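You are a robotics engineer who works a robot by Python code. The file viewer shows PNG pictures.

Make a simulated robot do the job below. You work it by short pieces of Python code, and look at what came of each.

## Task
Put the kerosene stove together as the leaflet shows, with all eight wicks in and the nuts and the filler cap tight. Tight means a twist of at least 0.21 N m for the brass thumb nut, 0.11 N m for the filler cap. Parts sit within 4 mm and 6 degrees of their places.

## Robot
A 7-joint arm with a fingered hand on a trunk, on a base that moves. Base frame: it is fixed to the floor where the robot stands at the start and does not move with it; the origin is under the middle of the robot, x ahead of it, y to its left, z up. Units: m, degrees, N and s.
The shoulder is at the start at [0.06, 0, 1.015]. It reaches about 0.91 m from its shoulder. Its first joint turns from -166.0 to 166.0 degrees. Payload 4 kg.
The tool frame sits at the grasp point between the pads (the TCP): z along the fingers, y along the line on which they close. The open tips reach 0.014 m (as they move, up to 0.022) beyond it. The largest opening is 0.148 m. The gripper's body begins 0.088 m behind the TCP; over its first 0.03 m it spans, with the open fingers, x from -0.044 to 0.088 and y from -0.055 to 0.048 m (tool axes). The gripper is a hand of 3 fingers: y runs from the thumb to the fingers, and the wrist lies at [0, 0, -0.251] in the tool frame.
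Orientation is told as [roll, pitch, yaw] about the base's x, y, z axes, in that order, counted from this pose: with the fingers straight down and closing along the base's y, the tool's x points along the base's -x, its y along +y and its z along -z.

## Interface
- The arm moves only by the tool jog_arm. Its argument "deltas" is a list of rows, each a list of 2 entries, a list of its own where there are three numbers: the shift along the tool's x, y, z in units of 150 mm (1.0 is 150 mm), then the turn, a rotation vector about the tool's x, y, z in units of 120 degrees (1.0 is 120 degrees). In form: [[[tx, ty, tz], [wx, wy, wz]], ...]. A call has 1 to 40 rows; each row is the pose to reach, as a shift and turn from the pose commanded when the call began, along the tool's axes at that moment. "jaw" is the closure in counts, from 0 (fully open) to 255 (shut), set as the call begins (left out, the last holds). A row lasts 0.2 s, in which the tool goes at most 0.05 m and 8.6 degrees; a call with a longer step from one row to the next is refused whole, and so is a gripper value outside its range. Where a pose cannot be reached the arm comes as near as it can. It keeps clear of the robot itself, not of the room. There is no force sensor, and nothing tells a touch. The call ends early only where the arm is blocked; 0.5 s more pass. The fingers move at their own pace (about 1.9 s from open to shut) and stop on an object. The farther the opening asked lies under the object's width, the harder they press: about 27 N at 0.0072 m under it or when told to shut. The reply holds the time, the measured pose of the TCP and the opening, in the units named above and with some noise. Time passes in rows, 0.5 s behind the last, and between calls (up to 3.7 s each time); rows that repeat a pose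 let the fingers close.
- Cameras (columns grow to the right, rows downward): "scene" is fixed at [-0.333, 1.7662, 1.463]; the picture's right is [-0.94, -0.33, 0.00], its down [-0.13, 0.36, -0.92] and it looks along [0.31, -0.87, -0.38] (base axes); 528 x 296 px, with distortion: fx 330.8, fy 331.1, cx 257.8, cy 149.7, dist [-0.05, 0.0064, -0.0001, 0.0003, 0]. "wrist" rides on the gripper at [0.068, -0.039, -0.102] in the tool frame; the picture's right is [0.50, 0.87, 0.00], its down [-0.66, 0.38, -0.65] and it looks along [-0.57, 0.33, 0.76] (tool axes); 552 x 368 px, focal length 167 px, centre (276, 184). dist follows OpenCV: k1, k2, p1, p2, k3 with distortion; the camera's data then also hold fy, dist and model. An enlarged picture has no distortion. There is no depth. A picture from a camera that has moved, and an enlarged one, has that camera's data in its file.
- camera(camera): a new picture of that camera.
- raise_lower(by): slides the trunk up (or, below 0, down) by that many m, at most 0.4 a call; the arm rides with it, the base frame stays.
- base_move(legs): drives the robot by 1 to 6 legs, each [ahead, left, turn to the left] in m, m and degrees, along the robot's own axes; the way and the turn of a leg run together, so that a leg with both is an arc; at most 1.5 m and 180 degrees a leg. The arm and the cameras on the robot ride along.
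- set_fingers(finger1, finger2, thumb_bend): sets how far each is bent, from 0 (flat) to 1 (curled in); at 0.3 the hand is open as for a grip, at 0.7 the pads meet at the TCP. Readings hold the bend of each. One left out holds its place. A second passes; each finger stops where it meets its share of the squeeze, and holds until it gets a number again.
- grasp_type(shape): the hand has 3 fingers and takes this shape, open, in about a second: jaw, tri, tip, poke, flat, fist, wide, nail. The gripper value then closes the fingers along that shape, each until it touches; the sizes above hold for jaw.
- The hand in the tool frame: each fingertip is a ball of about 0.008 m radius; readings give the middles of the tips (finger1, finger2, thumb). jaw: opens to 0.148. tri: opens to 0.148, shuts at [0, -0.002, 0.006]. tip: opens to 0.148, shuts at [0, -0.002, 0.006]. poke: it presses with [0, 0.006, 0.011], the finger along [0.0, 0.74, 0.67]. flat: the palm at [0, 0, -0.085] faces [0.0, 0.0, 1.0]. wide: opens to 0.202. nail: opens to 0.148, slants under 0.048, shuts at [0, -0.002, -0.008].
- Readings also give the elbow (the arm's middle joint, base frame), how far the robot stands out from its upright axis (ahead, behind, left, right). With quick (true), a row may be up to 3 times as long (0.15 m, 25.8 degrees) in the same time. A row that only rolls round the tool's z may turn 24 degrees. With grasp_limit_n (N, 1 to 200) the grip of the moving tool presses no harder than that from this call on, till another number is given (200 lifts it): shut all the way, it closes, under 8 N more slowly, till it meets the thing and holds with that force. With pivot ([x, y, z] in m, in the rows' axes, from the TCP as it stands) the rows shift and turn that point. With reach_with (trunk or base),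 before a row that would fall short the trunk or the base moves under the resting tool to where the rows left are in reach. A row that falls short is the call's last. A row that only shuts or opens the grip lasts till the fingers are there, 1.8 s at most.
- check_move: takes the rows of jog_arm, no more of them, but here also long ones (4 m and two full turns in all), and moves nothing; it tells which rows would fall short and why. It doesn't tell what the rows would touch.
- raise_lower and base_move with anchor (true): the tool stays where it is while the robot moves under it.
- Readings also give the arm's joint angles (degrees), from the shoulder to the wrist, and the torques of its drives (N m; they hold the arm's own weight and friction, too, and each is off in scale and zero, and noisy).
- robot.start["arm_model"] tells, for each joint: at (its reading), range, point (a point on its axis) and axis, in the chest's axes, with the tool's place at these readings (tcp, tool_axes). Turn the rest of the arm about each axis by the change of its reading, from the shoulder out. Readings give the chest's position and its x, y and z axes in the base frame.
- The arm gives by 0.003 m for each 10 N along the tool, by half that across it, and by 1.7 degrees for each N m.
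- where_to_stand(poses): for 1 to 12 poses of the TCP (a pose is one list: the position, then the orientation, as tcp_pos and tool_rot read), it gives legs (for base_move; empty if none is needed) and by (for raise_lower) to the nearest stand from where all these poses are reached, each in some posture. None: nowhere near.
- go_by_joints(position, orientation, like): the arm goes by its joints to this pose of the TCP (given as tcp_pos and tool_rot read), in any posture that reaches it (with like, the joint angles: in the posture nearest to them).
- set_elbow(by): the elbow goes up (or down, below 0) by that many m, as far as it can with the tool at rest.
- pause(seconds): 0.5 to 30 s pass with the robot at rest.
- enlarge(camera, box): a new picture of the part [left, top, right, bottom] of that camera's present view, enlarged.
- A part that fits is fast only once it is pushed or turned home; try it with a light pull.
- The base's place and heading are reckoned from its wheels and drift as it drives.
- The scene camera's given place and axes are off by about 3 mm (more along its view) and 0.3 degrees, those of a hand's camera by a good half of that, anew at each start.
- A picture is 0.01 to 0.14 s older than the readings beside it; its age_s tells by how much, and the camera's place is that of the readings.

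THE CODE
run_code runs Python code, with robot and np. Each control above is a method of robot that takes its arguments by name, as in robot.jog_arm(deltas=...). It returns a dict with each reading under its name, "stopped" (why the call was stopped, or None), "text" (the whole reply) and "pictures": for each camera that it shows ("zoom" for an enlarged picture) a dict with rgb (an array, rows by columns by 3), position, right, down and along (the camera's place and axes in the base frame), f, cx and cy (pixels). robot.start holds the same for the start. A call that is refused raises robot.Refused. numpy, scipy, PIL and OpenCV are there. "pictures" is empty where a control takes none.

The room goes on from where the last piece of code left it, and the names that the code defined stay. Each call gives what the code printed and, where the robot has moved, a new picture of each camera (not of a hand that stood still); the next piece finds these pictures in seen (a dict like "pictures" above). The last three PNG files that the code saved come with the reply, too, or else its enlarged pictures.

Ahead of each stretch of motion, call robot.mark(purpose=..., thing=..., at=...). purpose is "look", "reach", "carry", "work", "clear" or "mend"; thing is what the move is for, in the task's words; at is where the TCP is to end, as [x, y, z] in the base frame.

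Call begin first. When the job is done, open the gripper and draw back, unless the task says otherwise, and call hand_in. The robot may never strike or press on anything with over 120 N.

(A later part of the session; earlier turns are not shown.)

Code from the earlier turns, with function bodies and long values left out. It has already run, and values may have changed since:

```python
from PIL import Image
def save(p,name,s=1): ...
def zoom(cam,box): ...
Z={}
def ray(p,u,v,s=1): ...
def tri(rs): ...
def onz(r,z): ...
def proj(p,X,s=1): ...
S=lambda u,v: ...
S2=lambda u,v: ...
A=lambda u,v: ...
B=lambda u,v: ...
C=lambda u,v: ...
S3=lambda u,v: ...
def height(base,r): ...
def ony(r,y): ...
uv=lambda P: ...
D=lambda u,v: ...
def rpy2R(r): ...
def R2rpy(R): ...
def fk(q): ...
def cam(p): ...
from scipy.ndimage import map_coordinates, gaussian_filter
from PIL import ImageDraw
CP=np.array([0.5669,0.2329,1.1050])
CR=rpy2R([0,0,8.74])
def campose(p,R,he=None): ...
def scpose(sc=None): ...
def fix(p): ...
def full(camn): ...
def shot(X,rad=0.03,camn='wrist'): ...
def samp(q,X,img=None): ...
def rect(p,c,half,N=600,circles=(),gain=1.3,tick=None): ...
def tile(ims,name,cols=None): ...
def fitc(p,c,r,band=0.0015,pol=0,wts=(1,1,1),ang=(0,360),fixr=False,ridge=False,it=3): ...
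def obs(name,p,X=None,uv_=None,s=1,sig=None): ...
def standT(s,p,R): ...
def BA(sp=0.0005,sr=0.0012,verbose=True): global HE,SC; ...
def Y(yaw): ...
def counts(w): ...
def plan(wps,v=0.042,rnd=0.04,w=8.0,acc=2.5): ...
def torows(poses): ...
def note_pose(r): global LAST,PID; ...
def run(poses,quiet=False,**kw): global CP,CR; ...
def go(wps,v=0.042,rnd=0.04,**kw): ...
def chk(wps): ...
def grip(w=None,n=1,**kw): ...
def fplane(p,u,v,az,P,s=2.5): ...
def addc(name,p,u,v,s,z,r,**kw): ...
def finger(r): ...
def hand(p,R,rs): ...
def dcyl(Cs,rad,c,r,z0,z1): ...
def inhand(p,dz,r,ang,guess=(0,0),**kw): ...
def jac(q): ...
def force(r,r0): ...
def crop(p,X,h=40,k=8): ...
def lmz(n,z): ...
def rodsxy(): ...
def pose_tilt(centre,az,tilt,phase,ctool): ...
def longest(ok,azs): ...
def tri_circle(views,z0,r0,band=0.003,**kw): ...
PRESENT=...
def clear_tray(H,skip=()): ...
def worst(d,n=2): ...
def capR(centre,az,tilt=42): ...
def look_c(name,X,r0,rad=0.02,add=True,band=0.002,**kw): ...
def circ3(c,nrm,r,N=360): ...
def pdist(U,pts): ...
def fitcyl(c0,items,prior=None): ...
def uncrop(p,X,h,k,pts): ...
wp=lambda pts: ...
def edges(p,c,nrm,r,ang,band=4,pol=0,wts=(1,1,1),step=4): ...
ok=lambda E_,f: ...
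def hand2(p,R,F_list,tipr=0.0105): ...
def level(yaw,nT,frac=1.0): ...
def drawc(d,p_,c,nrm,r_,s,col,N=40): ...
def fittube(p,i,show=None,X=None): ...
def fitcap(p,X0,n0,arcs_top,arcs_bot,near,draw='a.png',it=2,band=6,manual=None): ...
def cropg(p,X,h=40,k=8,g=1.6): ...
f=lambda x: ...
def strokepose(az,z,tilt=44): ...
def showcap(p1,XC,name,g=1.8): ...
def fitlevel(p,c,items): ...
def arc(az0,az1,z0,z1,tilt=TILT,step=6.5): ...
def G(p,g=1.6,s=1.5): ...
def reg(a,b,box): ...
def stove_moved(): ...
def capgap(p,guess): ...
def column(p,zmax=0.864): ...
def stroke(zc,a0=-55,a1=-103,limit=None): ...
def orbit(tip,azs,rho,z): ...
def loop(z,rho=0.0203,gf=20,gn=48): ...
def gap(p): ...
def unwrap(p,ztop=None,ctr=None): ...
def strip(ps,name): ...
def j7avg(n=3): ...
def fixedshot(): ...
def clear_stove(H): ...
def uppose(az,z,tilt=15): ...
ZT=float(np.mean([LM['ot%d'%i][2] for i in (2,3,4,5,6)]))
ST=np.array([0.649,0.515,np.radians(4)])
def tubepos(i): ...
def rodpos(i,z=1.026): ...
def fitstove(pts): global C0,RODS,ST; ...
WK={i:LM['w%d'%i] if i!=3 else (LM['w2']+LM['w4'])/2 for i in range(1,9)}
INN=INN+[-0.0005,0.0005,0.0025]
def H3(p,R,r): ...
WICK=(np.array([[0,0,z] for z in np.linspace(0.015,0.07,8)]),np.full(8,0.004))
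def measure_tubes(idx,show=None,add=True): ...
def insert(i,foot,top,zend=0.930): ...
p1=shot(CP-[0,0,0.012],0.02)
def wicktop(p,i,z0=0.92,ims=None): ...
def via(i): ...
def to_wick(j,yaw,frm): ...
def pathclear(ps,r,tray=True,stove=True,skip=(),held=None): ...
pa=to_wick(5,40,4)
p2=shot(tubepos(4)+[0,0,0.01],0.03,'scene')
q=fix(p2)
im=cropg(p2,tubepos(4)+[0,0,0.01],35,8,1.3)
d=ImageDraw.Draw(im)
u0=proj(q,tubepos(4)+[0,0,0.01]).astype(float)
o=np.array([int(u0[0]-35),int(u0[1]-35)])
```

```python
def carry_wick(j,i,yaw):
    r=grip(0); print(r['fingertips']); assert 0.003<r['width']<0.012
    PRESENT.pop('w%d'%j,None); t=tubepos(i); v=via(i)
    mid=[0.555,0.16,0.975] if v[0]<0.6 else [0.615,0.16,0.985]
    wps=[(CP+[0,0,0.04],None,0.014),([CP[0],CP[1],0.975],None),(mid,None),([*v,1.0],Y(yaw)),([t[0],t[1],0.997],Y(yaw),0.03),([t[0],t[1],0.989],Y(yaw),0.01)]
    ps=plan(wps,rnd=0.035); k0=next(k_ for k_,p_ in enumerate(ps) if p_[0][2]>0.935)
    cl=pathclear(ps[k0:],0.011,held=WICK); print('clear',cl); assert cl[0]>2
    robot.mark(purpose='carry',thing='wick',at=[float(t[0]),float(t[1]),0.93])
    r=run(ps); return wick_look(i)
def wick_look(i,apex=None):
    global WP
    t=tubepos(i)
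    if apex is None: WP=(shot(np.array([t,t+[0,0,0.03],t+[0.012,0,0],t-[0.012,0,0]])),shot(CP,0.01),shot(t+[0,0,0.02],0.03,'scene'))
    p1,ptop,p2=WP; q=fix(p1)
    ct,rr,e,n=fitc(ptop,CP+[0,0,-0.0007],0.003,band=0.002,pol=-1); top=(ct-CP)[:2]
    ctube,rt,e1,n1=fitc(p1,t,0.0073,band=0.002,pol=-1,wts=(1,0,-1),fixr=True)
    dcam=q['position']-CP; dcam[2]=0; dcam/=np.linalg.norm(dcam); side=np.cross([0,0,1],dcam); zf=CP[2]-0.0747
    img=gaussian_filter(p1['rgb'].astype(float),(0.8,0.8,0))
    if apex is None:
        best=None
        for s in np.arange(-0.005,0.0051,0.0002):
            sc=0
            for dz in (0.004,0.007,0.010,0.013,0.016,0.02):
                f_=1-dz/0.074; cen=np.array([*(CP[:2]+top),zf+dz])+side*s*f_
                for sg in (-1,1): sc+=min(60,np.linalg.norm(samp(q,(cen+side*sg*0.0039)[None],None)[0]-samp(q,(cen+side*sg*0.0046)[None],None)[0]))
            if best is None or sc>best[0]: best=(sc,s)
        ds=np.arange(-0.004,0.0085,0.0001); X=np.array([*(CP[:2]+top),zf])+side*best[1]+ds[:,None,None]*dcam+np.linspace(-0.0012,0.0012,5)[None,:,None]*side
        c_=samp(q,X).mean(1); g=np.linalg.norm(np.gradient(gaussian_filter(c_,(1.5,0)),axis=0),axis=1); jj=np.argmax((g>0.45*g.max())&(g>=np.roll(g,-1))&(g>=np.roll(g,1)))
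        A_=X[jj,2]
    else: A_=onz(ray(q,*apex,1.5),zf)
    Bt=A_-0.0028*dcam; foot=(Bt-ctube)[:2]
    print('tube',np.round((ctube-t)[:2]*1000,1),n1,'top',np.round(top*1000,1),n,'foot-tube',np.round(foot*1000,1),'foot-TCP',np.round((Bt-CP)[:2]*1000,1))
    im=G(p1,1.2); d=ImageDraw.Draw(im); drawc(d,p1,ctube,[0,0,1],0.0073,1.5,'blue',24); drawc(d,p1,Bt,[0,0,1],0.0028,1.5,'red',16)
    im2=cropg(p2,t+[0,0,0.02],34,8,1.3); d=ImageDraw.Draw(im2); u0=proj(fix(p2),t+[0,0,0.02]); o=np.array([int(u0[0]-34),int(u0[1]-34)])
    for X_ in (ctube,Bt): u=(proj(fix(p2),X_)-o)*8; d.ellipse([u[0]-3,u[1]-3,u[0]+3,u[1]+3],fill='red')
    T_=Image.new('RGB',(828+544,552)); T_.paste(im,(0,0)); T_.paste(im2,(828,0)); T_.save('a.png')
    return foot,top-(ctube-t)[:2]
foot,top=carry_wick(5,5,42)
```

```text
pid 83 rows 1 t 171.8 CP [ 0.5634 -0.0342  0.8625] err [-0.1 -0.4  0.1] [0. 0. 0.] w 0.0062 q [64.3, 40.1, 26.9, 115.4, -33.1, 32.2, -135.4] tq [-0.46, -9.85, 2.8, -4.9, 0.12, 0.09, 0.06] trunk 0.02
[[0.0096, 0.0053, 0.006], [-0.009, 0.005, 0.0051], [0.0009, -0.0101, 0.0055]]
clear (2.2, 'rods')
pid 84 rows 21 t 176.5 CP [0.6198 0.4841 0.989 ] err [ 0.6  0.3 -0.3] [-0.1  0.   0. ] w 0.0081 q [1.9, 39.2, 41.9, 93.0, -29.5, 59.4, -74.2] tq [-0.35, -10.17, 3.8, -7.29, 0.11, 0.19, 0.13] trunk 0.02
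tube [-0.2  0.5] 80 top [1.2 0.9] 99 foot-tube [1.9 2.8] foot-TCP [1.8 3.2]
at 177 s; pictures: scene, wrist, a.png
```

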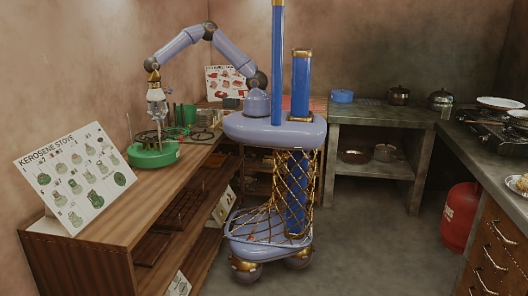

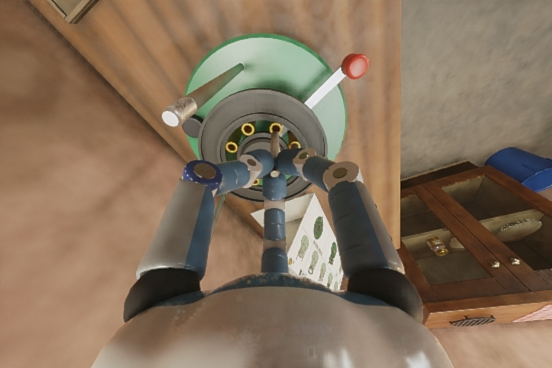

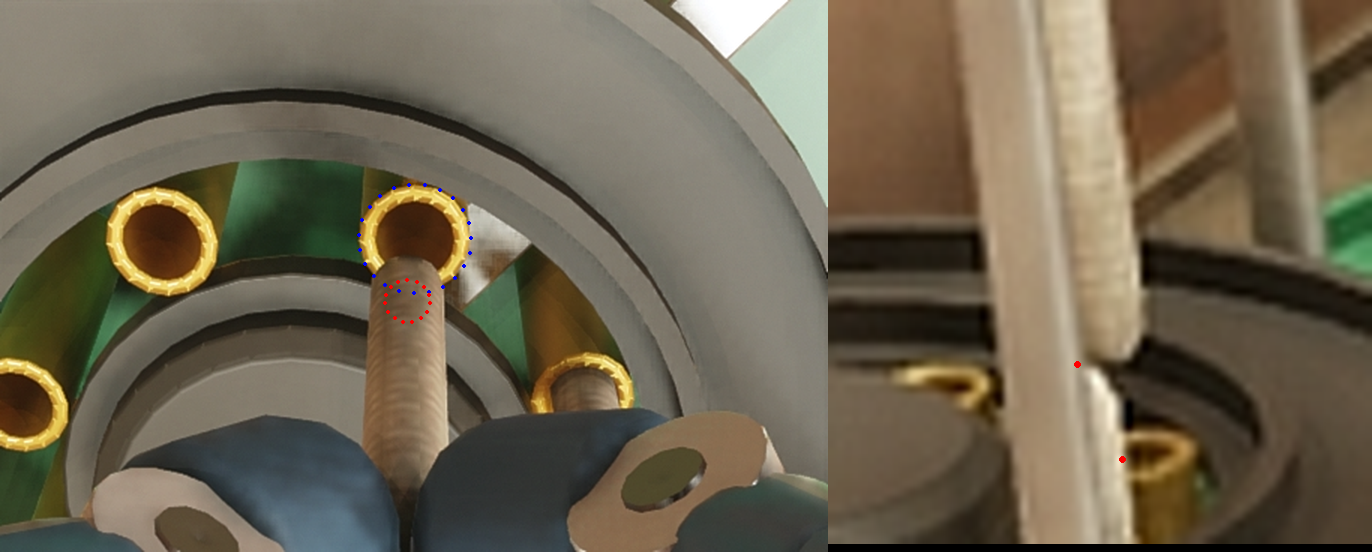

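```python
foot,top=wick_look(5,(408,257))
def seat(i,foot,top):
    r=insert(i,foot,top); assert abs(r['tcp_pos'][2]-CP[2])<0.0035
    p_=shot(CP-[0,0,0.012],0.02); ct,rr,e,n=fitc(p_,CP+[0,0,-0.0007],0.003,band=0.002,pol=-1); print('top in hand',np.round((ct-CP)*1000,1),n); assert n>60
    robot.mark(purpose='clear',thing='wick',at=[float(CP[0]),float(CP[1]),0.985])
    r=grip(0.017,quiet=True); p_=shot(CP-[0,0,0.012],0.02); print('seated',wicktop(p_,i)); return p_
ps_=seat(5,foot,top)
pa=to_wick(6,20,5)
tile([G(ps_,1.2),G(pa,1.2)],'b.png')
```

```text
tube [-0.2  0.5] 80 top [1.2 0.9] 99 foot-tube [ 1. -0.] foot-TCP [0.8 0.4]
pid 85 rows 9 t 178.6 CP [0.6184 0.4836 0.93  ] err [1.8 0.4 0.5] [-0.1  0.1 -0. ] w 0.0076 q [-0.4, 44.2, 38.3, 95.5, -33.2, 52.3, -71.5] tq [0.1, -11.22, 3.89, -6.15, 0.1, 0.07, 0.08] trunk 0.02
F [-0.1709 -0.158   0.605 ] [[0.0082, 0.005, 0.0052], [-0.009, 0.005, 0.0051], [0.0009, -0.0101, 0.0055]]
top in hand [ 1.2  0.8 -0.7] 110
seated (0.9226, 94, array([-1.2,  0.4]))
clear (-3.5, 'rods') (-3.5, 'rods')
Traceback (most recent call last):
  File "code86", line 9, in <module>
    pa=to_wick(6,20,5)
  File "code83", line 9, in to_wick
    assert pathclear(ps[:12],0.0165,tray=False)[0]>1
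           ^^^^^^^^^^^^^^^^^^^^^^^^^^^^^^^^^^^^^^^^^
AssertionError
at 180 s; pictures: scene, wrist, a.png
```

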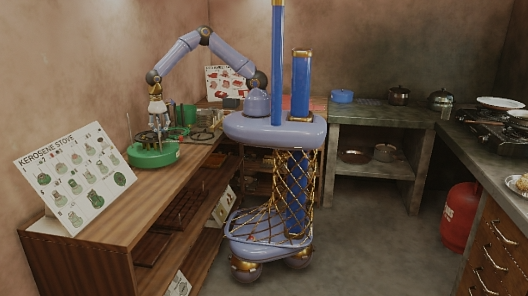

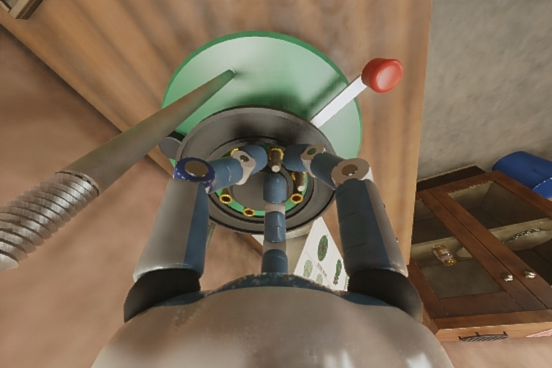

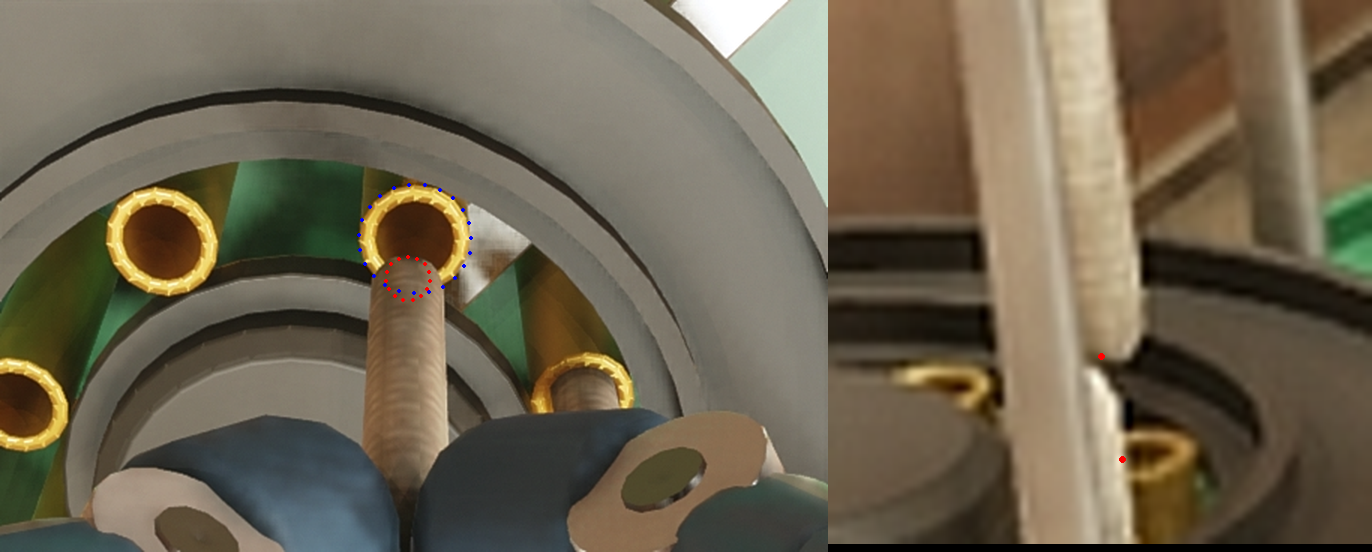

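```python
def to_wick(j,yaw,frm):
    w=WK[j]; g=np.array([w[0],w[1],0.8625]); d=w[:2]-CP[:2]; d/=np.linalg.norm(d)
    for zt_,run_ in ((1.0,0.14),(1.03,0.15),(1.055,0.16),(1.07,0.18),(1.09,0.2)):
        wps=[([CP[0],CP[1],zt_],None,0.035),([*(CP[:2]+d*(run_+CP[1]-0.47)),zt_],None),([w[0],w[1],0.93],Y(yaw)),(g,Y(yaw),0.016)]
        ps=plan(wps,rnd=0.045); k0=next(k_ for k_,p_ in enumerate(ps) if p_[0][2]>0.965); cs=pathclear(ps[k0:],0.0165,tray=False,held=(np.zeros((1,3)),np.zeros(1)))
        if cs[0]>=min(7,pathclear(ps[k0:k0+1]*2,0.0165,tray=False,held=(np.zeros((1,3)),np.zeros(1)))[0]-0.5): break
    cl=pathclear(ps,0.0165,stove=False,skip=['w%d'%j]); print('clear',zt_,cs,cl); assert cs[0]>2 and cl[0]>-1
    robot.mark(purpose='reach',thing='wick',at=list(map(float,g)))
    r=run(ps); p_=shot(CP+[0,0,-0.02],0.03)
    c,rr,e,n=fitc(p_,[w[0],w[1],0.8618],0.003,band=0.002,pol=-1); print('wick top - TCP',np.round((c-CP)*1000,1),round(rr*1000,2),n); assert np.linalg.norm((c-CP)[:2])<0.0025; return p_
def carry_wick(j,i,yaw):
    t=tubepos(i); r3=rodpos(3)
    for zt_ in (1.0,1.03,1.055,1.07):
        best=None
        for vx in (0.56,0.58,0.6,0.615,0.675,0.69,0.71,0.725):
            wps=[(CP+[0,0,0.04],None,0.014),([CP[0],CP[1],0.98],None),([vx,0.36,zt_],Y(yaw)),([t[0],t[1],zt_],Y(yaw),0.035),([t[0],t[1],0.989],Y(yaw),0.02)]
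            if zt_==1.0: wps[2]=([vx,0.41,zt_],Y(yaw))
            ps=plan(wps,rnd=0.035); k0=next(k_ for k_,p_ in enumerate(ps) if p_[0][1]>0.28)
            rods=min(clear_stove((lambda H:(np.vstack([H[0],WICK[0]@RR_.T+P_]),np.concatenate([H[1],WICK[1]])))(H3(P_,RR_,0.011)))['rods'] for a,b in zip(ps[k0:-1],ps[k0+1:]) for P_,RR_ in (b,((a[0]+b[0])/2,a[1])))
            sc=min(rods,0.012)-0.0002*len(ps)-0.01*abs(vx-0.62)
            if best is None or sc>best[0]: best=(sc,rods,ps,vx)
        end=clear_stove(H3(ps[-1][0],ps[-1][1],0.011))['rods']
        if best[1]>=min(0.009,end-0.0005): break
    ps=best[2]; k0=next(k_ for k_,p_ in enumerate(ps) if p_[0][2]>0.945); PRESENT.pop('w%d'%j,None)
    cl=pathclear(ps[k0:],0.011,held=WICK); print('clear',zt_,best[3],round(best[1]*1000,1),cl); assert cl[0]>3
    r=grip(0,quiet=True); print(r['fingertips']); assert 0.003<r['width']<0.012
    robot.mark(purpose='carry',thing='wick',at=[float(t[0]),float(t[1]),0.93])
    r=run(ps); return wick_look(i)
pa=to_wick(6,20,5)
foot,top=carry_wick(6,2,20)
```

```text
clear 1.055 (15.0, 'rods') (5.1, 'outer')
pid 87 rows 22 t 184.8 CP [ 0.5595 -0.0032  0.8625] err [1.2 0.2 1.7] [ 0.2 -0.2  0.1] w 0.0165 q [58.8, 37.2, 23.8, 119.9, -30.1, 28.7, -113.8] tq [-0.34, -9.43, 2.6, -4.43, 0.13, 0.06, 0.11] trunk 0.02
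wick top - TCP [-1.  -1.6 -0.7] 2.94 96
clear 1.0 0.58 12.9 (7.0, 'plate')
[[0.0083, 0.0049, 0.0056], [-0.0084, 0.0046, 0.0061], [0.0004, -0.0107, 0.0058]]
pid 89 rows 22 t 190.8 CP [0.644  0.5603 0.989 ] err [ 3.  -0.1  1. ] [0.1 0.  0.1] w 0.0059 q [-10.6, 48.7, 37.7, 73.5, -29.7, 67.6, -51.5] tq [-0.19, -12.56, 3.87, -7.12, 0.11, 0.1, 0.11] trunk 0.02
tube [-1.4 -0.1] 94 top [ 0.9 -0.8] 111 foot-tube [ 3.1 -1.4] foot-TCP [ 1.6 -1.5]
at 191 s; pictures: scene, wrist, a.png
```

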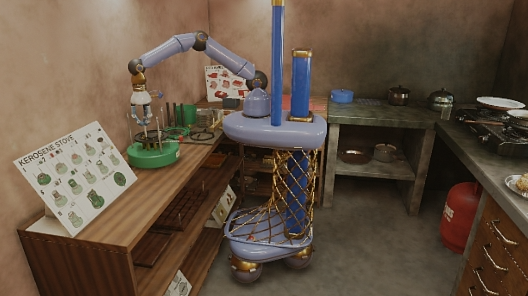

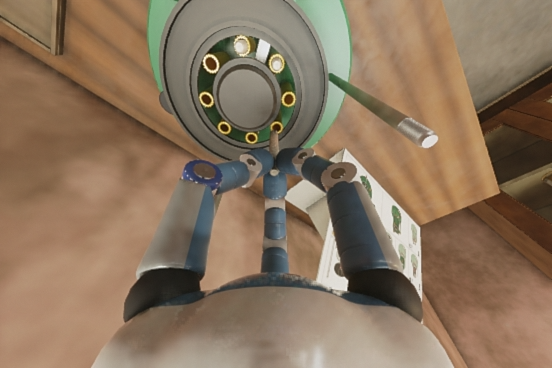

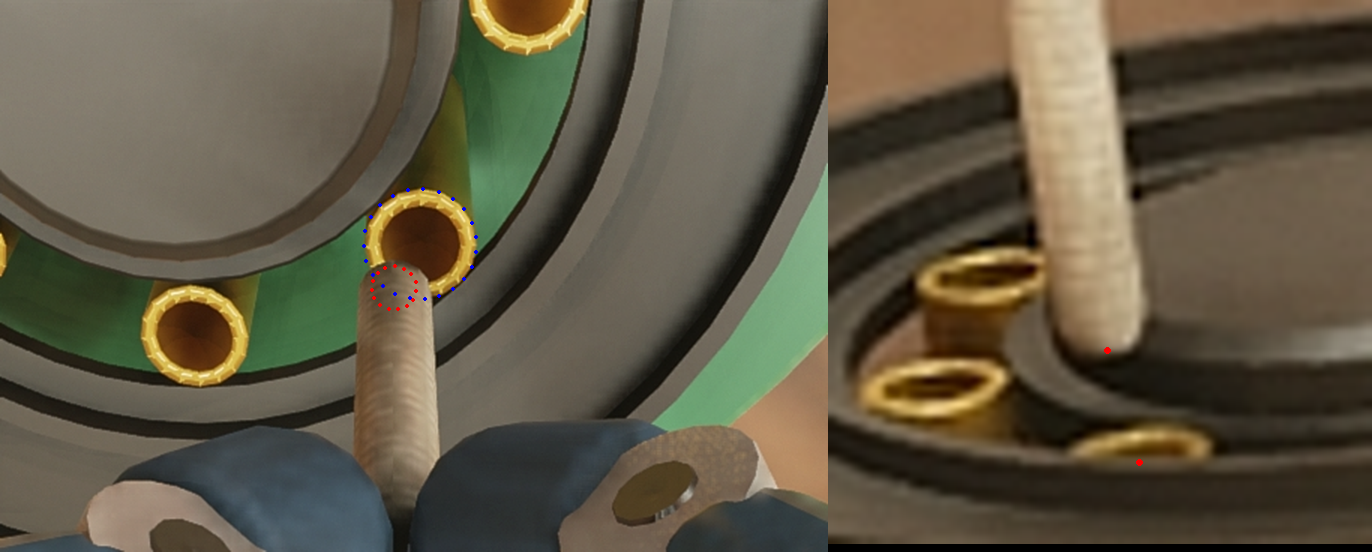

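```python
ps_=seat(2,foot,top)
pa=to_wick(7,10,2)
foot,top=carry_wick(7,1,20)
```

```text
pid 90 rows 9 t 193.1 CP [0.6416 0.561  0.93  ] err [0.8 0.6 1. ] [ 0.3 -0.1  0. ] w 0.0065 q [-11.6, 52.6, 35.3, 76.8, -31.8, 60.3, -49.5] tq [0.53, -12.91, 3.9, -6.63, 0.16, 0.07, 0.12] trunk 0.02
F [-0.056   0.0933  0.1643] [[0.009, 0.0046, 0.0055], [-0.0091, 0.0057, 0.0055], [0.0004, -0.01, 0.0049]]
top in hand [ 1.1 -0.9 -0.7] 113
seated (0.9208, 102, array([-0.3,  0.3]))
clear 1.055 (14.5, 'rods') (13.8, 'outer')
pid 92 rows 23 t 199.2 CP [0.5555 0.0277 0.8625] err [ 1.3 -1.2  0.9] [ 0.1  0.1 -0. ] w 0.0163 q [53.6, 35.1, 21.7, 123.6, -28.8, 26.2, -100.6] tq [-0.55, -9.52, 2.32, -4.09, 0.1, 0.1, 0.14] trunk 0.02
wick top - TCP [-1.4 -1.3 -0.7] 2.96 86
clear 1.0 0.725 11.1 (7.0, 'plate')
[[0.0089, 0.0053, 0.0067], [-0.0092, 0.005, 0.0059], [0.0005, -0.0096, 0.006]]
pid 94 rows 22 t 205.3 CP [0.6756 0.5503 0.989 ] err [ 1.1 -0.5  1.2] [0.2 0.1 0. ] w 0.0051 q [-11.7, 50.7, 33.1, 67.3, -26.7, 69.2, -57.1] tq [0.33, -13.52, 3.81, -7.5, 0.2, 0.08, 0.08] trunk 0.02
tube [-1.  -0.7] 92 top [-0.4 -0.9] 112 foot-tube [3.8 1.6] foot-TCP [2.7 1. ]
at 205 s; pictures: scene, wrist, a.png
```

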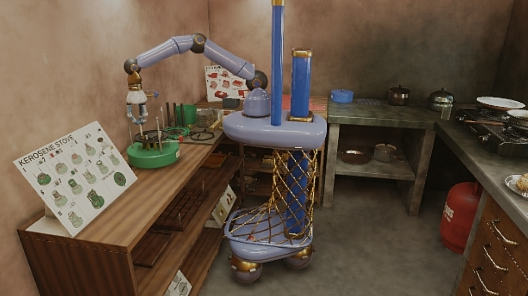

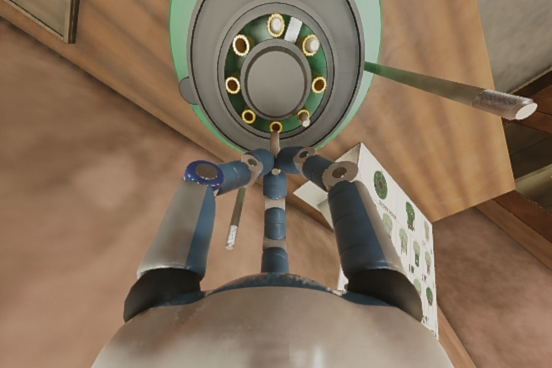

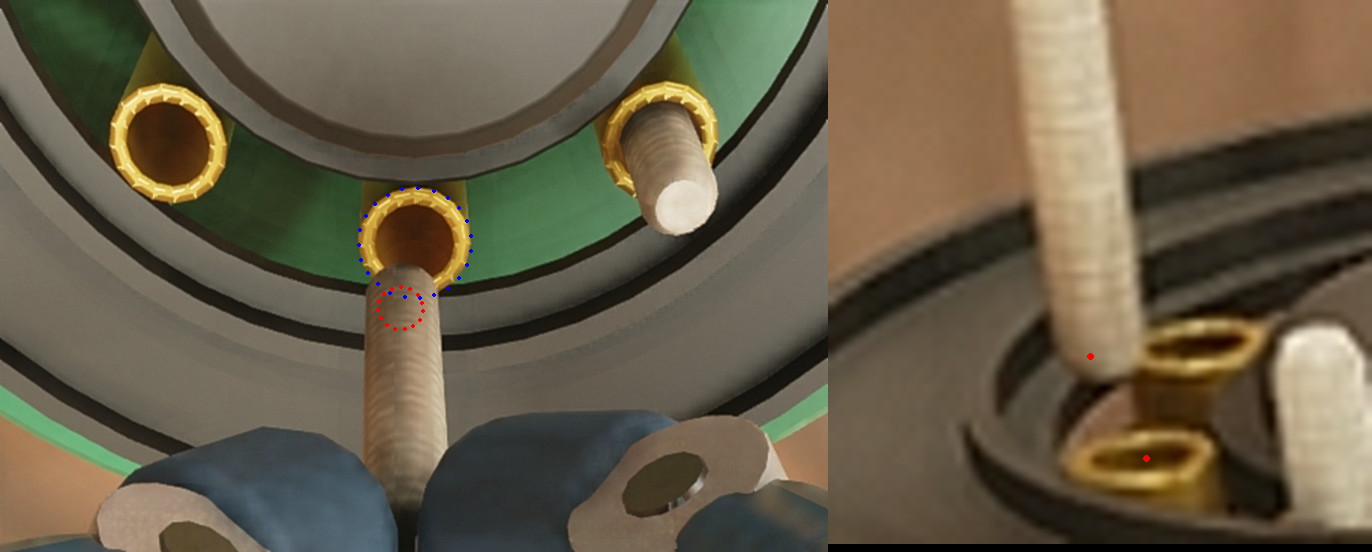

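```python
import inspect
def wick_look(i,apex=None,fresh=True,drop=0.0):
    global WP
    t=tubepos(i)
    if fresh: WP=(shot(np.array([t,t+[0,0,0.03],t+[0.012,0,0],t-[0.012,0,0]])),shot(CP,0.01),shot(t+[0,0,0.02],0.03,'scene'))
    p1,ptop,p2=WP; q=fix(p1)
    ct,rr,e,n=fitc(ptop,CP+[0,0,-0.0012-drop],0.003,band=0.002,pol=-1); top=(ct-CP)[:2]
    ctube,rt,e1,n1=fitc(p1,t,0.0073,band=0.002,pol=-1,wts=(1,0,-1),fixr=True)
    dcam=q['position']-CP; dcam[2]=0; dcam/=np.linalg.norm(dcam); side=np.cross([0,0,1],dcam); zf=CP[2]-0.0752-drop
    if apex is None:
        ss=np.arange(-0.005,0.0051,0.0002)[:,None,None]; dz=np.array([0.004,0.007,0.010,0.013,0.016,0.02])[None,:,None]
        cen=np.array([*(CP[:2]+top),zf])+dz*np.array([0,0,1])+side*ss*(1-dz/0.074)
        sc=sum(np.minimum(60,np.linalg.norm(samp(q,cen+side*sg*0.0039)-samp(q,cen+side*sg*0.0046),axis=-1)).sum(1) for sg in (-1,1)); s0=ss.ravel()[sc.argmax()]
        ds=np.arange(-0.005,0.0085,0.0001); X=np.array([*(CP[:2]+top),zf])+side*s0+ds[:,None,None]*dcam+np.linspace(-0.0012,0.0012,5)[None,:,None]*side
        c_=gaussian_filter(samp(q,X).mean(1),(1,0)); ch=(c_[:,0]-c_[:,2])/c_.sum(1); jj=np.argmax(ch>0.5*(np.median(ch[:25])+ch.max())); A_=X[jj,2]
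    else: A_=onz(ray(q,*apex,1.5),zf)
    Bt=A_-0.0028*dcam; foot=(Bt-ctube)[:2]
    print('tube',np.round((ctube-t)[:2]*1000,1),n1,'top',np.round(top*1000,1),n,'foot-tube',np.round(foot*1000,1),'foot-TCP',np.round((Bt-CP)[:2]*1000,1))
    im=G(p1,1.2); d=ImageDraw.Draw(im); drawc(d,p1,ctube,[0,0,1],0.0073,1.5,'blue',24); drawc(d,p1,Bt,[0,0,1],0.0028,1.5,'red',16)
    im2=cropg(p2,t+[0,0,0.02],34,8,1.3); d=ImageDraw.Draw(im2); u0=proj(fix(p2),t+[0,0,0.02]); o=np.array([int(u0[0]-34),int(u0[1]-34)])
    for X_ in (ctube,Bt): u=(proj(fix(p2),X_)-o)*8; d.ellipse([u[0]-3,u[1]-3,u[0]+3,u[1]+3],fill='red')
    T_=Image.new('RGB',(500+544,400)); T_.paste(im.crop((160,80,660,480)),(0,0)); T_.paste(im2.crop((0,144,544,544)),(500,0)); T_.save('a.png')
    return foot,top-(ctube-t)[:2]
foot,top=wick_look(1,fresh=False,drop=0.001)
```

```text
tube [-1.  -0.7] 92 top [ 0.3 -0.1] 112 foot-tube [ 2.2 -0.2] foot-TCP [ 1.2 -0.8]
at 205 s; pictures: a.png
```

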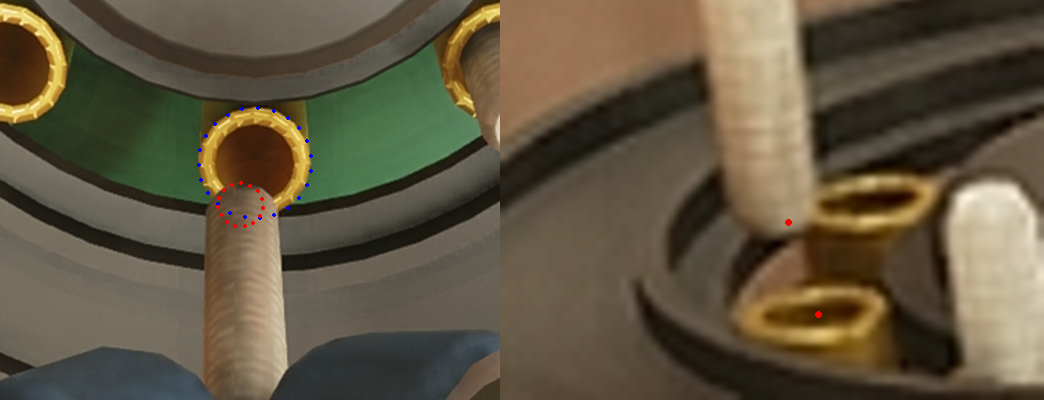

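```python
def seat(i,foot,top,zend=0.930):
    r=insert(i,foot,top,zend); assert abs(r['tcp_pos'][2]-CP[2])<0.0035
    p_=shot(CP-[0,0,0.012],0.02); ct,rr,e,n=fitc(p_,CP+[0,0,-0.0007],0.003,band=0.002,pol=-1); print('top in hand',np.round((ct-CP)*1000,1),n); assert n>60
    robot.mark(purpose='clear',thing='wick',at=[float(CP[0]),float(CP[1]),0.985])
    r=grip(0.017,quiet=True); p_=shot(CP-[0,0,0.012],0.02); print('seated',wicktop(p_,i)); return p_
ps_=seat(1,np.array([0.0026,0.0001]),top)
pa=to_wick(4,60,1)
foot,top=carry_wick(4,6,40)
```

```text
pid 95 rows 9 t 207.4 CP [0.6743 0.5497 0.93  ] err [-0.1  1.1  1.3] [ 0.2 -0.   0. ] w 0.0059 q [-11.2, 55.0, 32.9, 70.7, -29.8, 62.5, -55.0] tq [-0.16, -13.36, 4.0, -6.67, 0.07, 0.07, 0.09] trunk 0.02
F [-0.033  -0.0767  1.0228] [[0.0089, 0.0053, 0.0067], [-0.0092, 0.004, 0.0043], [0.0005, -0.0096, 0.006]]
top in hand [-0.1 -0.8 -0.7] 109
seated (0.9203, 99, array([-0.3,  0.3]))
clear 1.055 (14.0, 'rods') (8.8, 'outer')
pid 97 rows 25 t 214.0 CP [ 0.5678 -0.0645  0.8625] err [0.7 0.  1.4] [-0.2  0.2 -0.1] w 0.0163 q [67.1, 42.3, 27.8, 110.8, -33.6, 35.2, -158.5] tq [-0.46, -10.08, 2.86, -5.07, 0.13, 0.08, 0.06] trunk 0.02
wick top - TCP [-0.9 -0.7 -0.7] 2.78 83
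clear 1.055 0.58 14.3 (7.0, 'plate')
[[0.0079, 0.0049, 0.0056], [-0.0103, 0.0057, 0.0058], [-0.0005, -0.0097, 0.0048]]
pid 99 rows 24 t 220.6 CP [0.6514 0.474  0.989 ] err [0.3 1.3 0.2] [0.  0.3 0.4] w 0.0075 q [2.9, 42.4, 41.4, 87.3, -30.1, 62.1, -76.1] tq [0.54, -11.23, 4.2, -7.27, 0.2, 0.2, 0.0] trunk 0.02
tube [ 0.1 -0.9] 94 top [1.6 1.5] 105 foot-tube [0.7 1.3] foot-TCP [0.8 0.4]
at 221 s; pictures: scene, wrist, a.png
```

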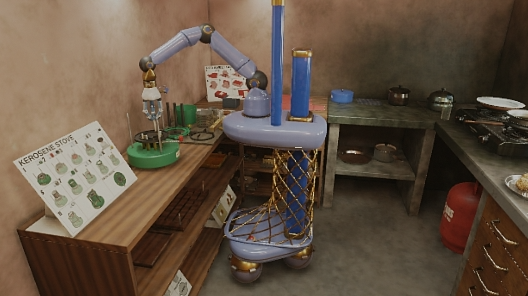

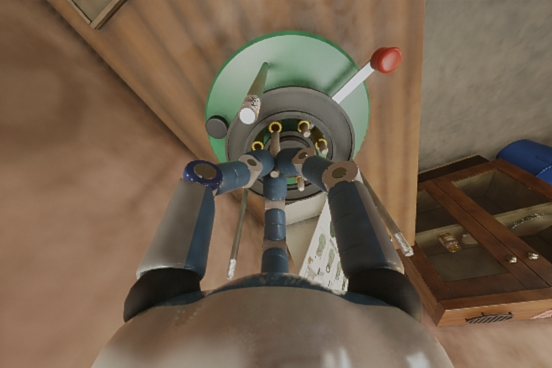

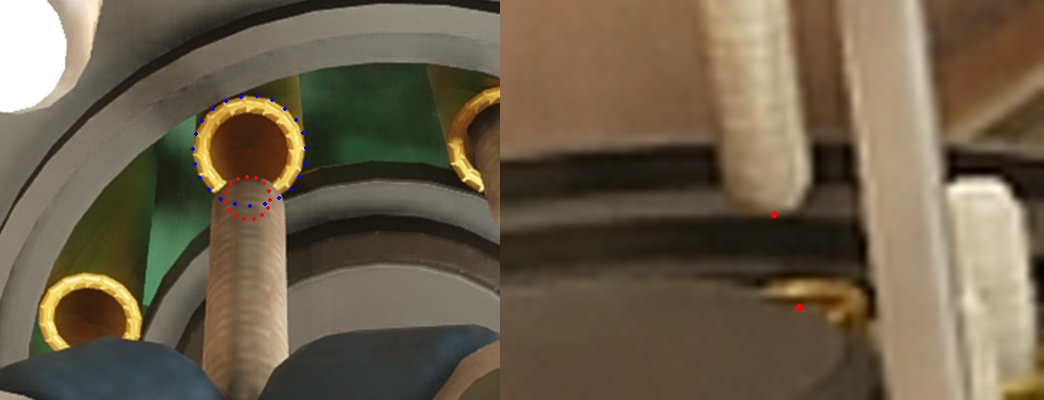

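```python
ps_=seat(6,foot,top,0.939)
pa=to_wick(1,36,6)
foot,top=carry_wick(1,3,45)
```

```text
pid 100 rows 8 t 222.6 CP [0.6499 0.4716 0.939 ] err [ 1.  -0.4  2. ] [0.1 0.2 0.3] w 0.0075 q [2.6, 46.4, 39.9, 90.3, -33.8, 56.0, -73.6] tq [-0.22, -11.84, 3.99, -6.39, 0.06, 0.11, 0.08] trunk 0.02
F [-0.284  -0.2593  1.2012] [[0.0081, 0.0044, 0.0054], [-0.0088, 0.0048, 0.0046], [-0.0005, -0.0097, 0.0048]]
top in hand [ 1.4  1.  -0.7] 107
seated (0.9232, 96, array([-0.8,  0.3]))
clear 1.055 (11.7, 'rods') (1.3, 'w2')
pid 102 rows 25 t 229.2 CP [ 0.5796 -0.1559  0.8625] err [0.3 0.3 0.3] [ 0.2 -0.1 -0.2] w 0.0165 q [73.4, 50.4, 29.3, 94.3, -32.5, 44.2, -146.3] tq [-0.36, -11.61, 3.27, -5.92, 0.11, 0.04, 0.09] trunk 0.02
wick top - TCP [ 0.6 -2.3 -0.7] 2.97 86
clear 1.0 0.56 19.4 (7.0, 'plate')
[[0.0089, 0.0047, 0.0054], [-0.0082, 0.005, 0.0063], [-0.001, -0.0098, 0.0062]]
pid 104 rows 25 t 235.7 CP [0.6146 0.5451 0.989 ] err [-1.4 -0.9  1. ] [-0.1  0.  -0.3] w 0.0059 q [-6.2, 44.7, 42.3, 83.9, -31.9, 63.9, -71.5] tq [0.39, -11.88, 4.4, -7.08, 0.07, 0.13, 0.1] trunk 0.02
tube [0.4 0.5] 87 top [ 1.1 -0. ] 111 foot-tube [ 1.2 -1.5] foot-TCP [ 1.6 -1. ]
at 236 s; pictures: scene, wrist, a.png
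```

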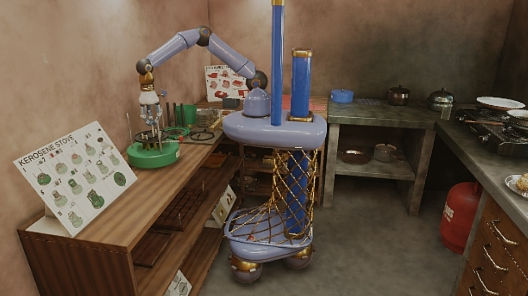

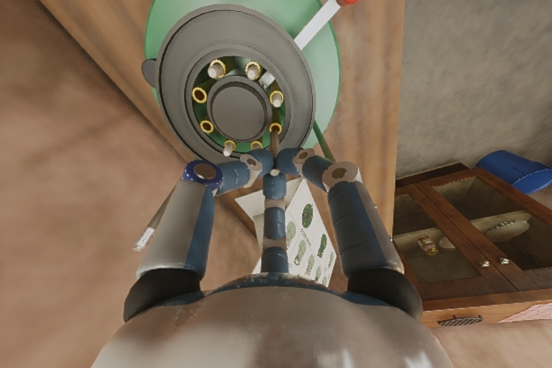

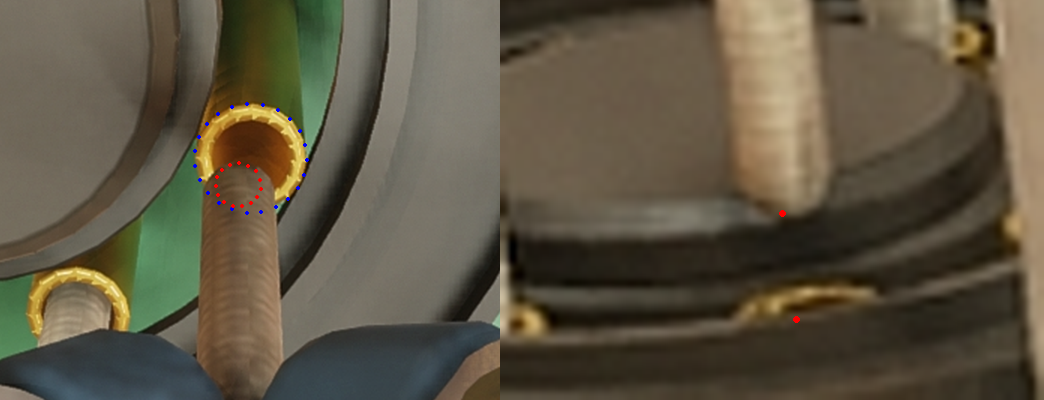

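```python
ps_=seat(3,foot,top,0.938)
pa=to_wick(2,28,3)
foot,top=carry_wick(2,0,45)
```

```text
pid 105 rows 8 t 237.8 CP [0.614  0.5456 0.938 ] err [ 0.9 -0.5 -0.6] [-0.  -0.1 -0.2] w 0.0059 q [-6.7, 49.2, 41.0, 86.2, -35.9, 58.1, -68.9] tq [-0.1, -11.67, 4.1, -7.12, 0.04, 0.11, 0.11] trunk 0.02
F [-0.0683 -0.1451  0.7099] [[0.0076, 0.0052, 0.0059], [-0.0088, 0.0041, 0.0052], [0.0009, -0.0095, 0.0052]]
top in hand [ 1.1 -0.4 -0.7] 111
seated (0.9229, 109, array([-0.7,  0.2]))
clear 1.055 (20.3, 'rods') (6.0, 'w3')
pid 107 rows 26 t 244.8 CP [ 0.5763 -0.126   0.8625] err [ 1.7 -0.1  1.6] [-0.   0.1  0.3] w 0.0163 q [70.4, 47.1, 27.0, 100.2, -31.1, 40.4, -136.1] tq [0.34, -11.64, 3.14, -6.06, 0.11, 0.06, 0.04] trunk 0.02
wick top - TCP [-1.3 -2.  -0.7] 2.98 108
clear 1.0 0.725 17.3 (7.0, 'plate')
[[0.0088, 0.0046, 0.0057], [-0.0085, 0.0049, 0.0063], [0.0003, -0.01, 0.0061]]
pid 109 rows 24 t 251.1 CP [0.6908 0.5208 0.989 ] err [ 0.6 -0.6  1.7] [-0.1  0.1 -0.2] w 0.0047 q [-5.6, 51.0, 38.1, 69.2, -30.9, 69.6, -82.3] tq [0.19, -13.19, 4.37, -7.0, 0.23, 0.11, 0.03] trunk 0.02
tube [-1.5 -0.1] 93 top [0.5 0.2] 107 foot-tube [2.4 0.9] foot-TCP [0.8 0.8]
at 251 s; pictures: scene, wrist, a.png
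```

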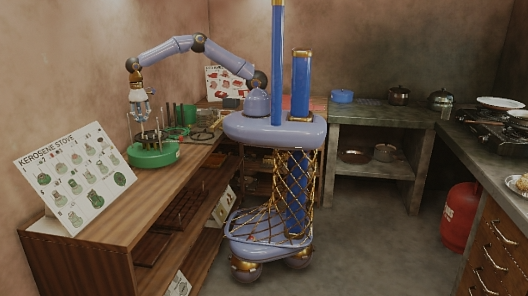

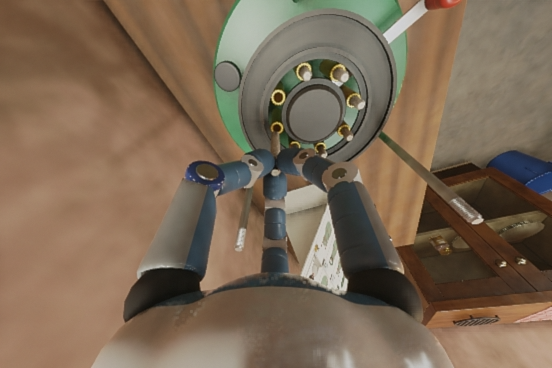

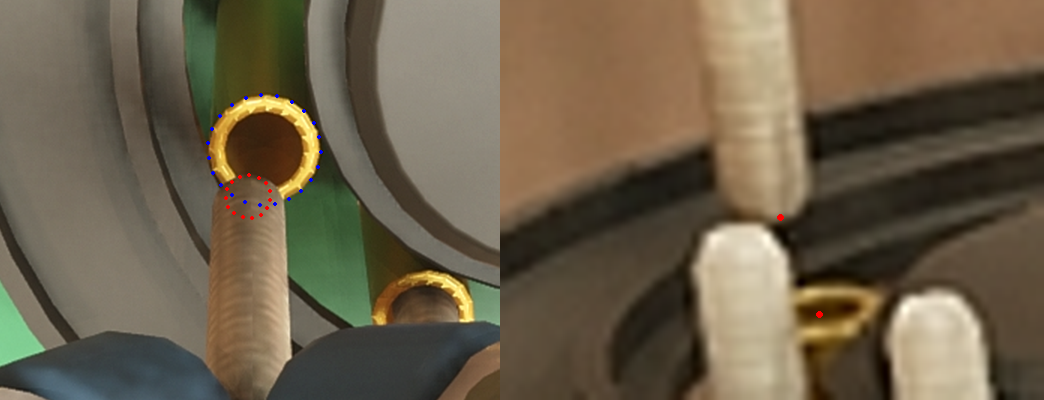

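```python
ps_=seat(0,np.array([0.0027,0.0014]),top,0.931)
pa=to_wick(3,-8,0)
foot,top=carry_wick(3,7,-5)
```

```text
pid 110 rows 9 t 253.3 CP [0.6888 0.5205 0.931 ] err [ 1.5 -1.   0.9] [ 0.   0.  -0.2] w 0.0054 q [-6.2, 55.0, 36.0, 72.5, -32.9, 62.6, -80.8] tq [-0.01, -13.55, 4.38, -6.8, 0.16, 0.06, 0.06] trunk 0.02
F [-0.2091 -0.0994  0.0186] [[0.0088, 0.0046, 0.0057], [-0.0094, 0.0047, 0.0052], [-0.0004, -0.01, 0.0047]]
top in hand [ 0.5  0.1 -0.7] 108
seated (0.9214, 100, array([-1.1,  0.3]))
clear 1.055 (13.7, 'rods') (9.2, 'outer')
pid 112 rows 25 t 259.9 CP [ 0.572  -0.0953  0.8625] err [1.6 0.4 0.8] [0.  0.  0.2] w 0.016 q [62.3, 42.5, 18.5, 105.9, -22.0, 35.1, -103.5] tq [-0.32, -11.26, 2.35, -5.61, 0.09, 0.09, 0.1] trunk 0.02
wick top - TCP [-1.2 -1.7 -0.7] 2.97 105
clear 1.0 0.725 22.2 (7.0, 'plate')
[[0.0092, 0.0053, 0.0064], [-0.0095, 0.0044, 0.005], [-0.0004, -0.0105, 0.0063]]
pid 114 rows 23 t 266.3 CP [0.6808 0.4892 0.989 ] err [-0.6 -0.2  1.2] [ 0.1  0.1 -0. ] w 0.0059 q [-5.6, 44.3, 29.8, 77.9, -22.6, 63.8, -37.8] tq [-0.07, -11.78, 3.13, -8.0, 0.22, 0.17, -0.02] trunk 0.02
tube [-0.7 -0.2] 97 top [ 1.1 -0.4] 88 foot-tube [ 3.3 -1.1] foot-TCP [ 2.6 -1.3]
at 266 s; pictures: scene, wrist, a.png
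```

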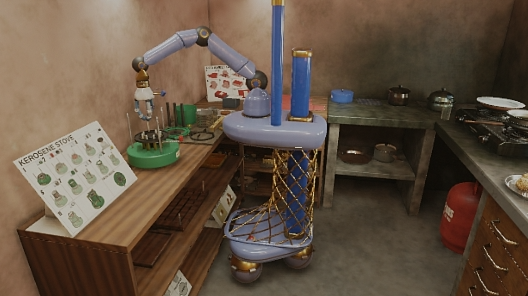

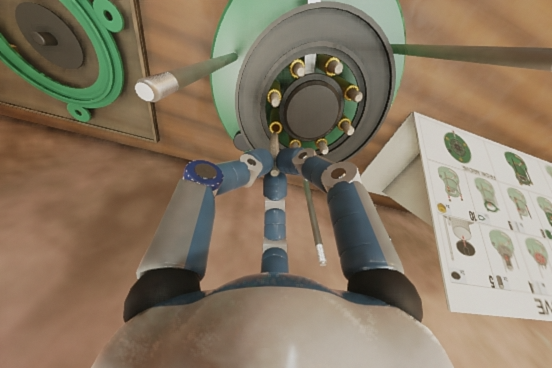

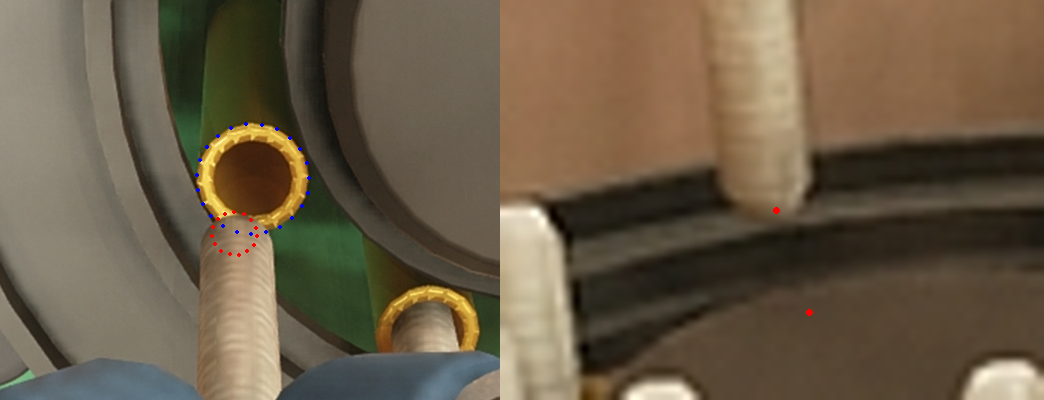

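```python
pl=shot([ST[0],ST[1],ZT],0.085); Z['plate114']=pl
lf=zoom('wrist',[425,115,517,176]); lf2=zoom('wrist',[470,130,552,200]); Z['lf']=lf
r3=shot(rodpos(3),0.008); r1=shot(rodpos(1),0.008); Z['r3_114']=r3; Z['r1_114']=r1
rect(pl,[ST[0],ST[1],ZT],0.09,900).save('b.png')
tile([G(lf,1,1.5),G(lf2,1,1.5)],'c.png')
ps_=seat(7,foot,top,0.930)
```

```text
pid 115 rows 9 t 268.4 CP [0.679  0.4894 0.93  ] err [ 0.7 -0.5  0.6] [ 0.1  0.2 -0. ] w 0.0057 q [-6.6, 48.8, 27.7, 80.8, -24.6, 56.5, -36.3] tq [-0.57, -12.14, 3.18, -7.78, 0.14, 0.16, 0.1] trunk 0.02
F [-0.0293 -0.0672 -0.0583] [[0.0085, 0.0049, 0.0055], [-0.0099, 0.0067, 0.0046], [-0.0004, -0.0105, 0.0063]]
top in hand [ 1.1 -0.5 -0.7] 106
seated (0.9207, 89, array([-0.4,  0.8]))
at 270 s; pictures: scene, wrist, b.png, c.png
```

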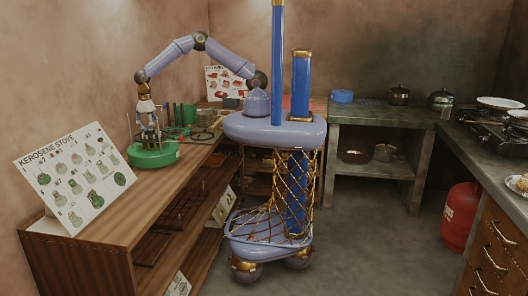

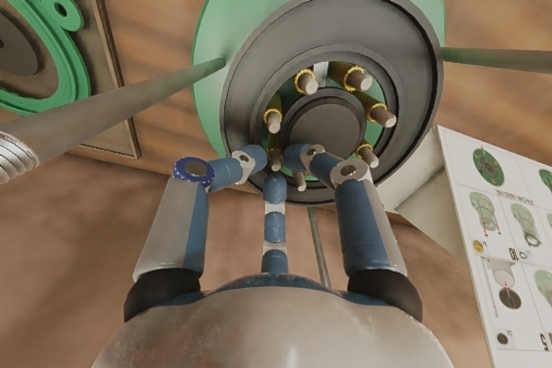

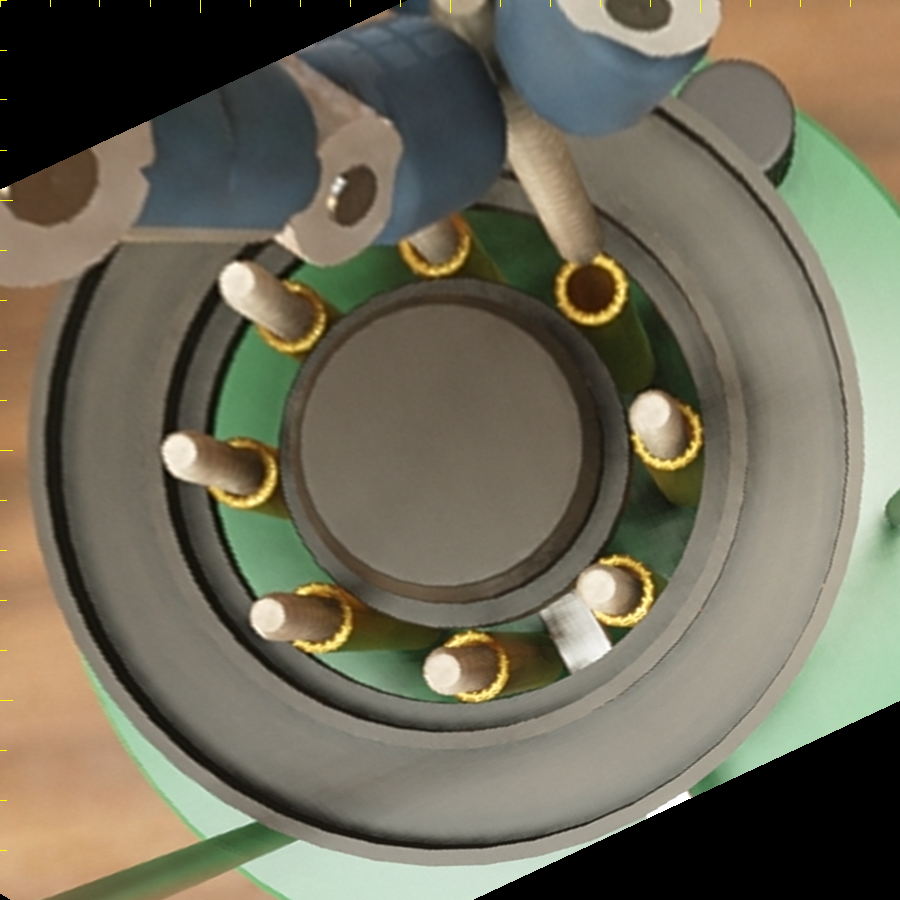

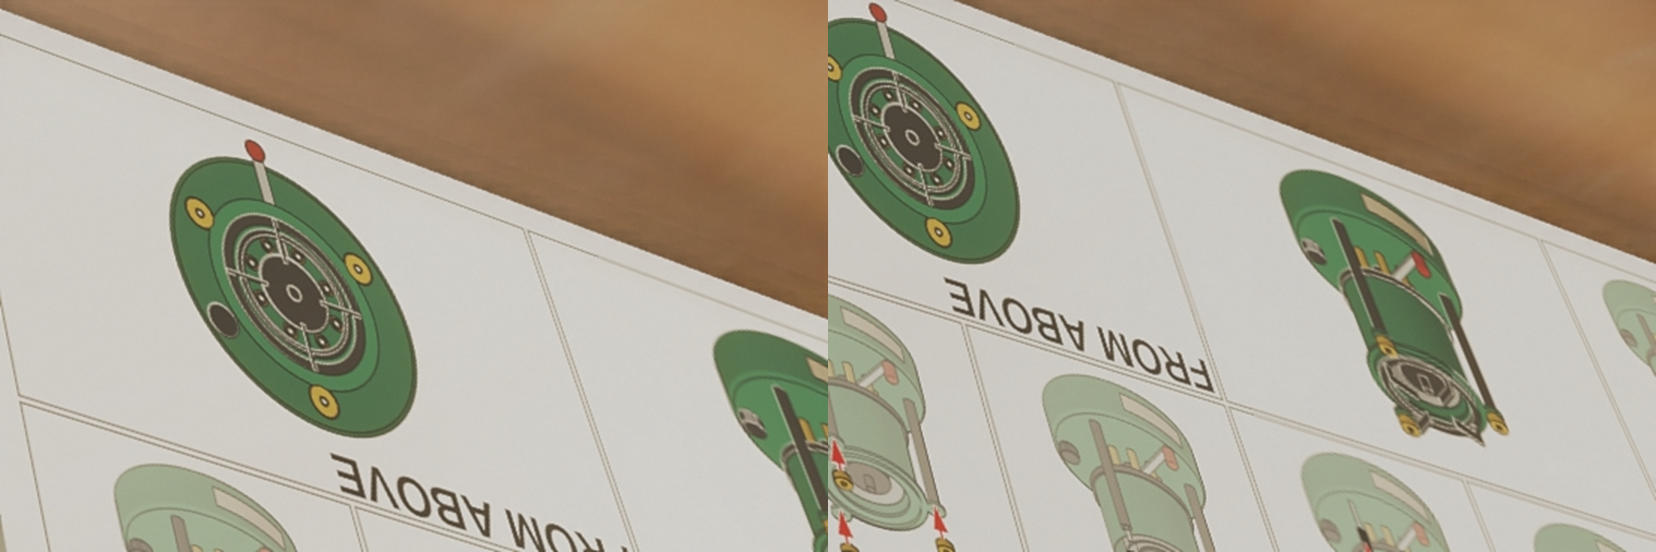

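```python
for i in range(1,9): PRESENT.pop('w%d'%i,None)
def leave(dest,yaw,r,zt_=1.06,zmid=None):
    """up from the stove, over the rods, to dest"""
    d=np.array(dest[:2])-CP[:2]; L=np.linalg.norm(d); d/=L
    return [([CP[0],CP[1],zt_],None,0.035),([*(CP[:2]+d*min(0.18+CP[1]-0.47,0.7*L)),zt_],None),([dest[0],dest[1],zmid or dest[2]+0.06],Y(yaw))]
g=np.array([INN[0],INN[1],0.866])
wps=leave(g,0,0.05)+[(g+[0,0,0.03],Y(0),0.02)]
ps=plan(wps,rnd=0.045); print(pathclear(ps[:4],0.03,tray=False),pathclear(ps[3:],0.052,held=(np.zeros((1,3)),np.zeros(1)),skip=['inner']),worst(clear_tray(H3(g,Y(0),0.052),['inner'])))
robot.mark(purpose='reach',thing='inner sleeve',at=list(map(float,g)))
r=run(ps[:3],quiet=True) if False else None
r=run(ps,w=0.088,grasp_limit_n=12)
p1=shot(INN,0.04); c,rr,e,n=fitc(p1,INN,0.0328,band=0.003,ridge=True,pol=1); print(c,rr,e,n)
p2=shot([ST[0],ST[1],0.91],0.06,'scene')
tile([rect(p1,INN,0.045,550,[(c[0],c[1],rr)]),cropg(p2,[ST[0],ST[1],0.91],92,3,1.3)],'a.png')
```

```text
(2.5, 'plate') (18.9, 'rods') [('outer', np.float64(33.5)), ('drum', np.float64(38.1))]
pid 117 rows 22 t 274.3 CP [ 0.6406 -0.1285  0.896 ] err [ 0.5 -0.4  0.1] [ 0.1  0.3 -0. ] w 0.0877 q [60.2, 48.4, 21.5, 86.4, -21.2, 49.5, -112.6] tq [-0.35, -12.39, 2.49, -6.76, 0.11, 0.1, 0.15] trunk 0.02
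[ 0.6401 -0.1302  0.8728] 0.03221446868362282 0.06896254099144489 105
at 274 s; pictures: scene, wrist, a.png
```

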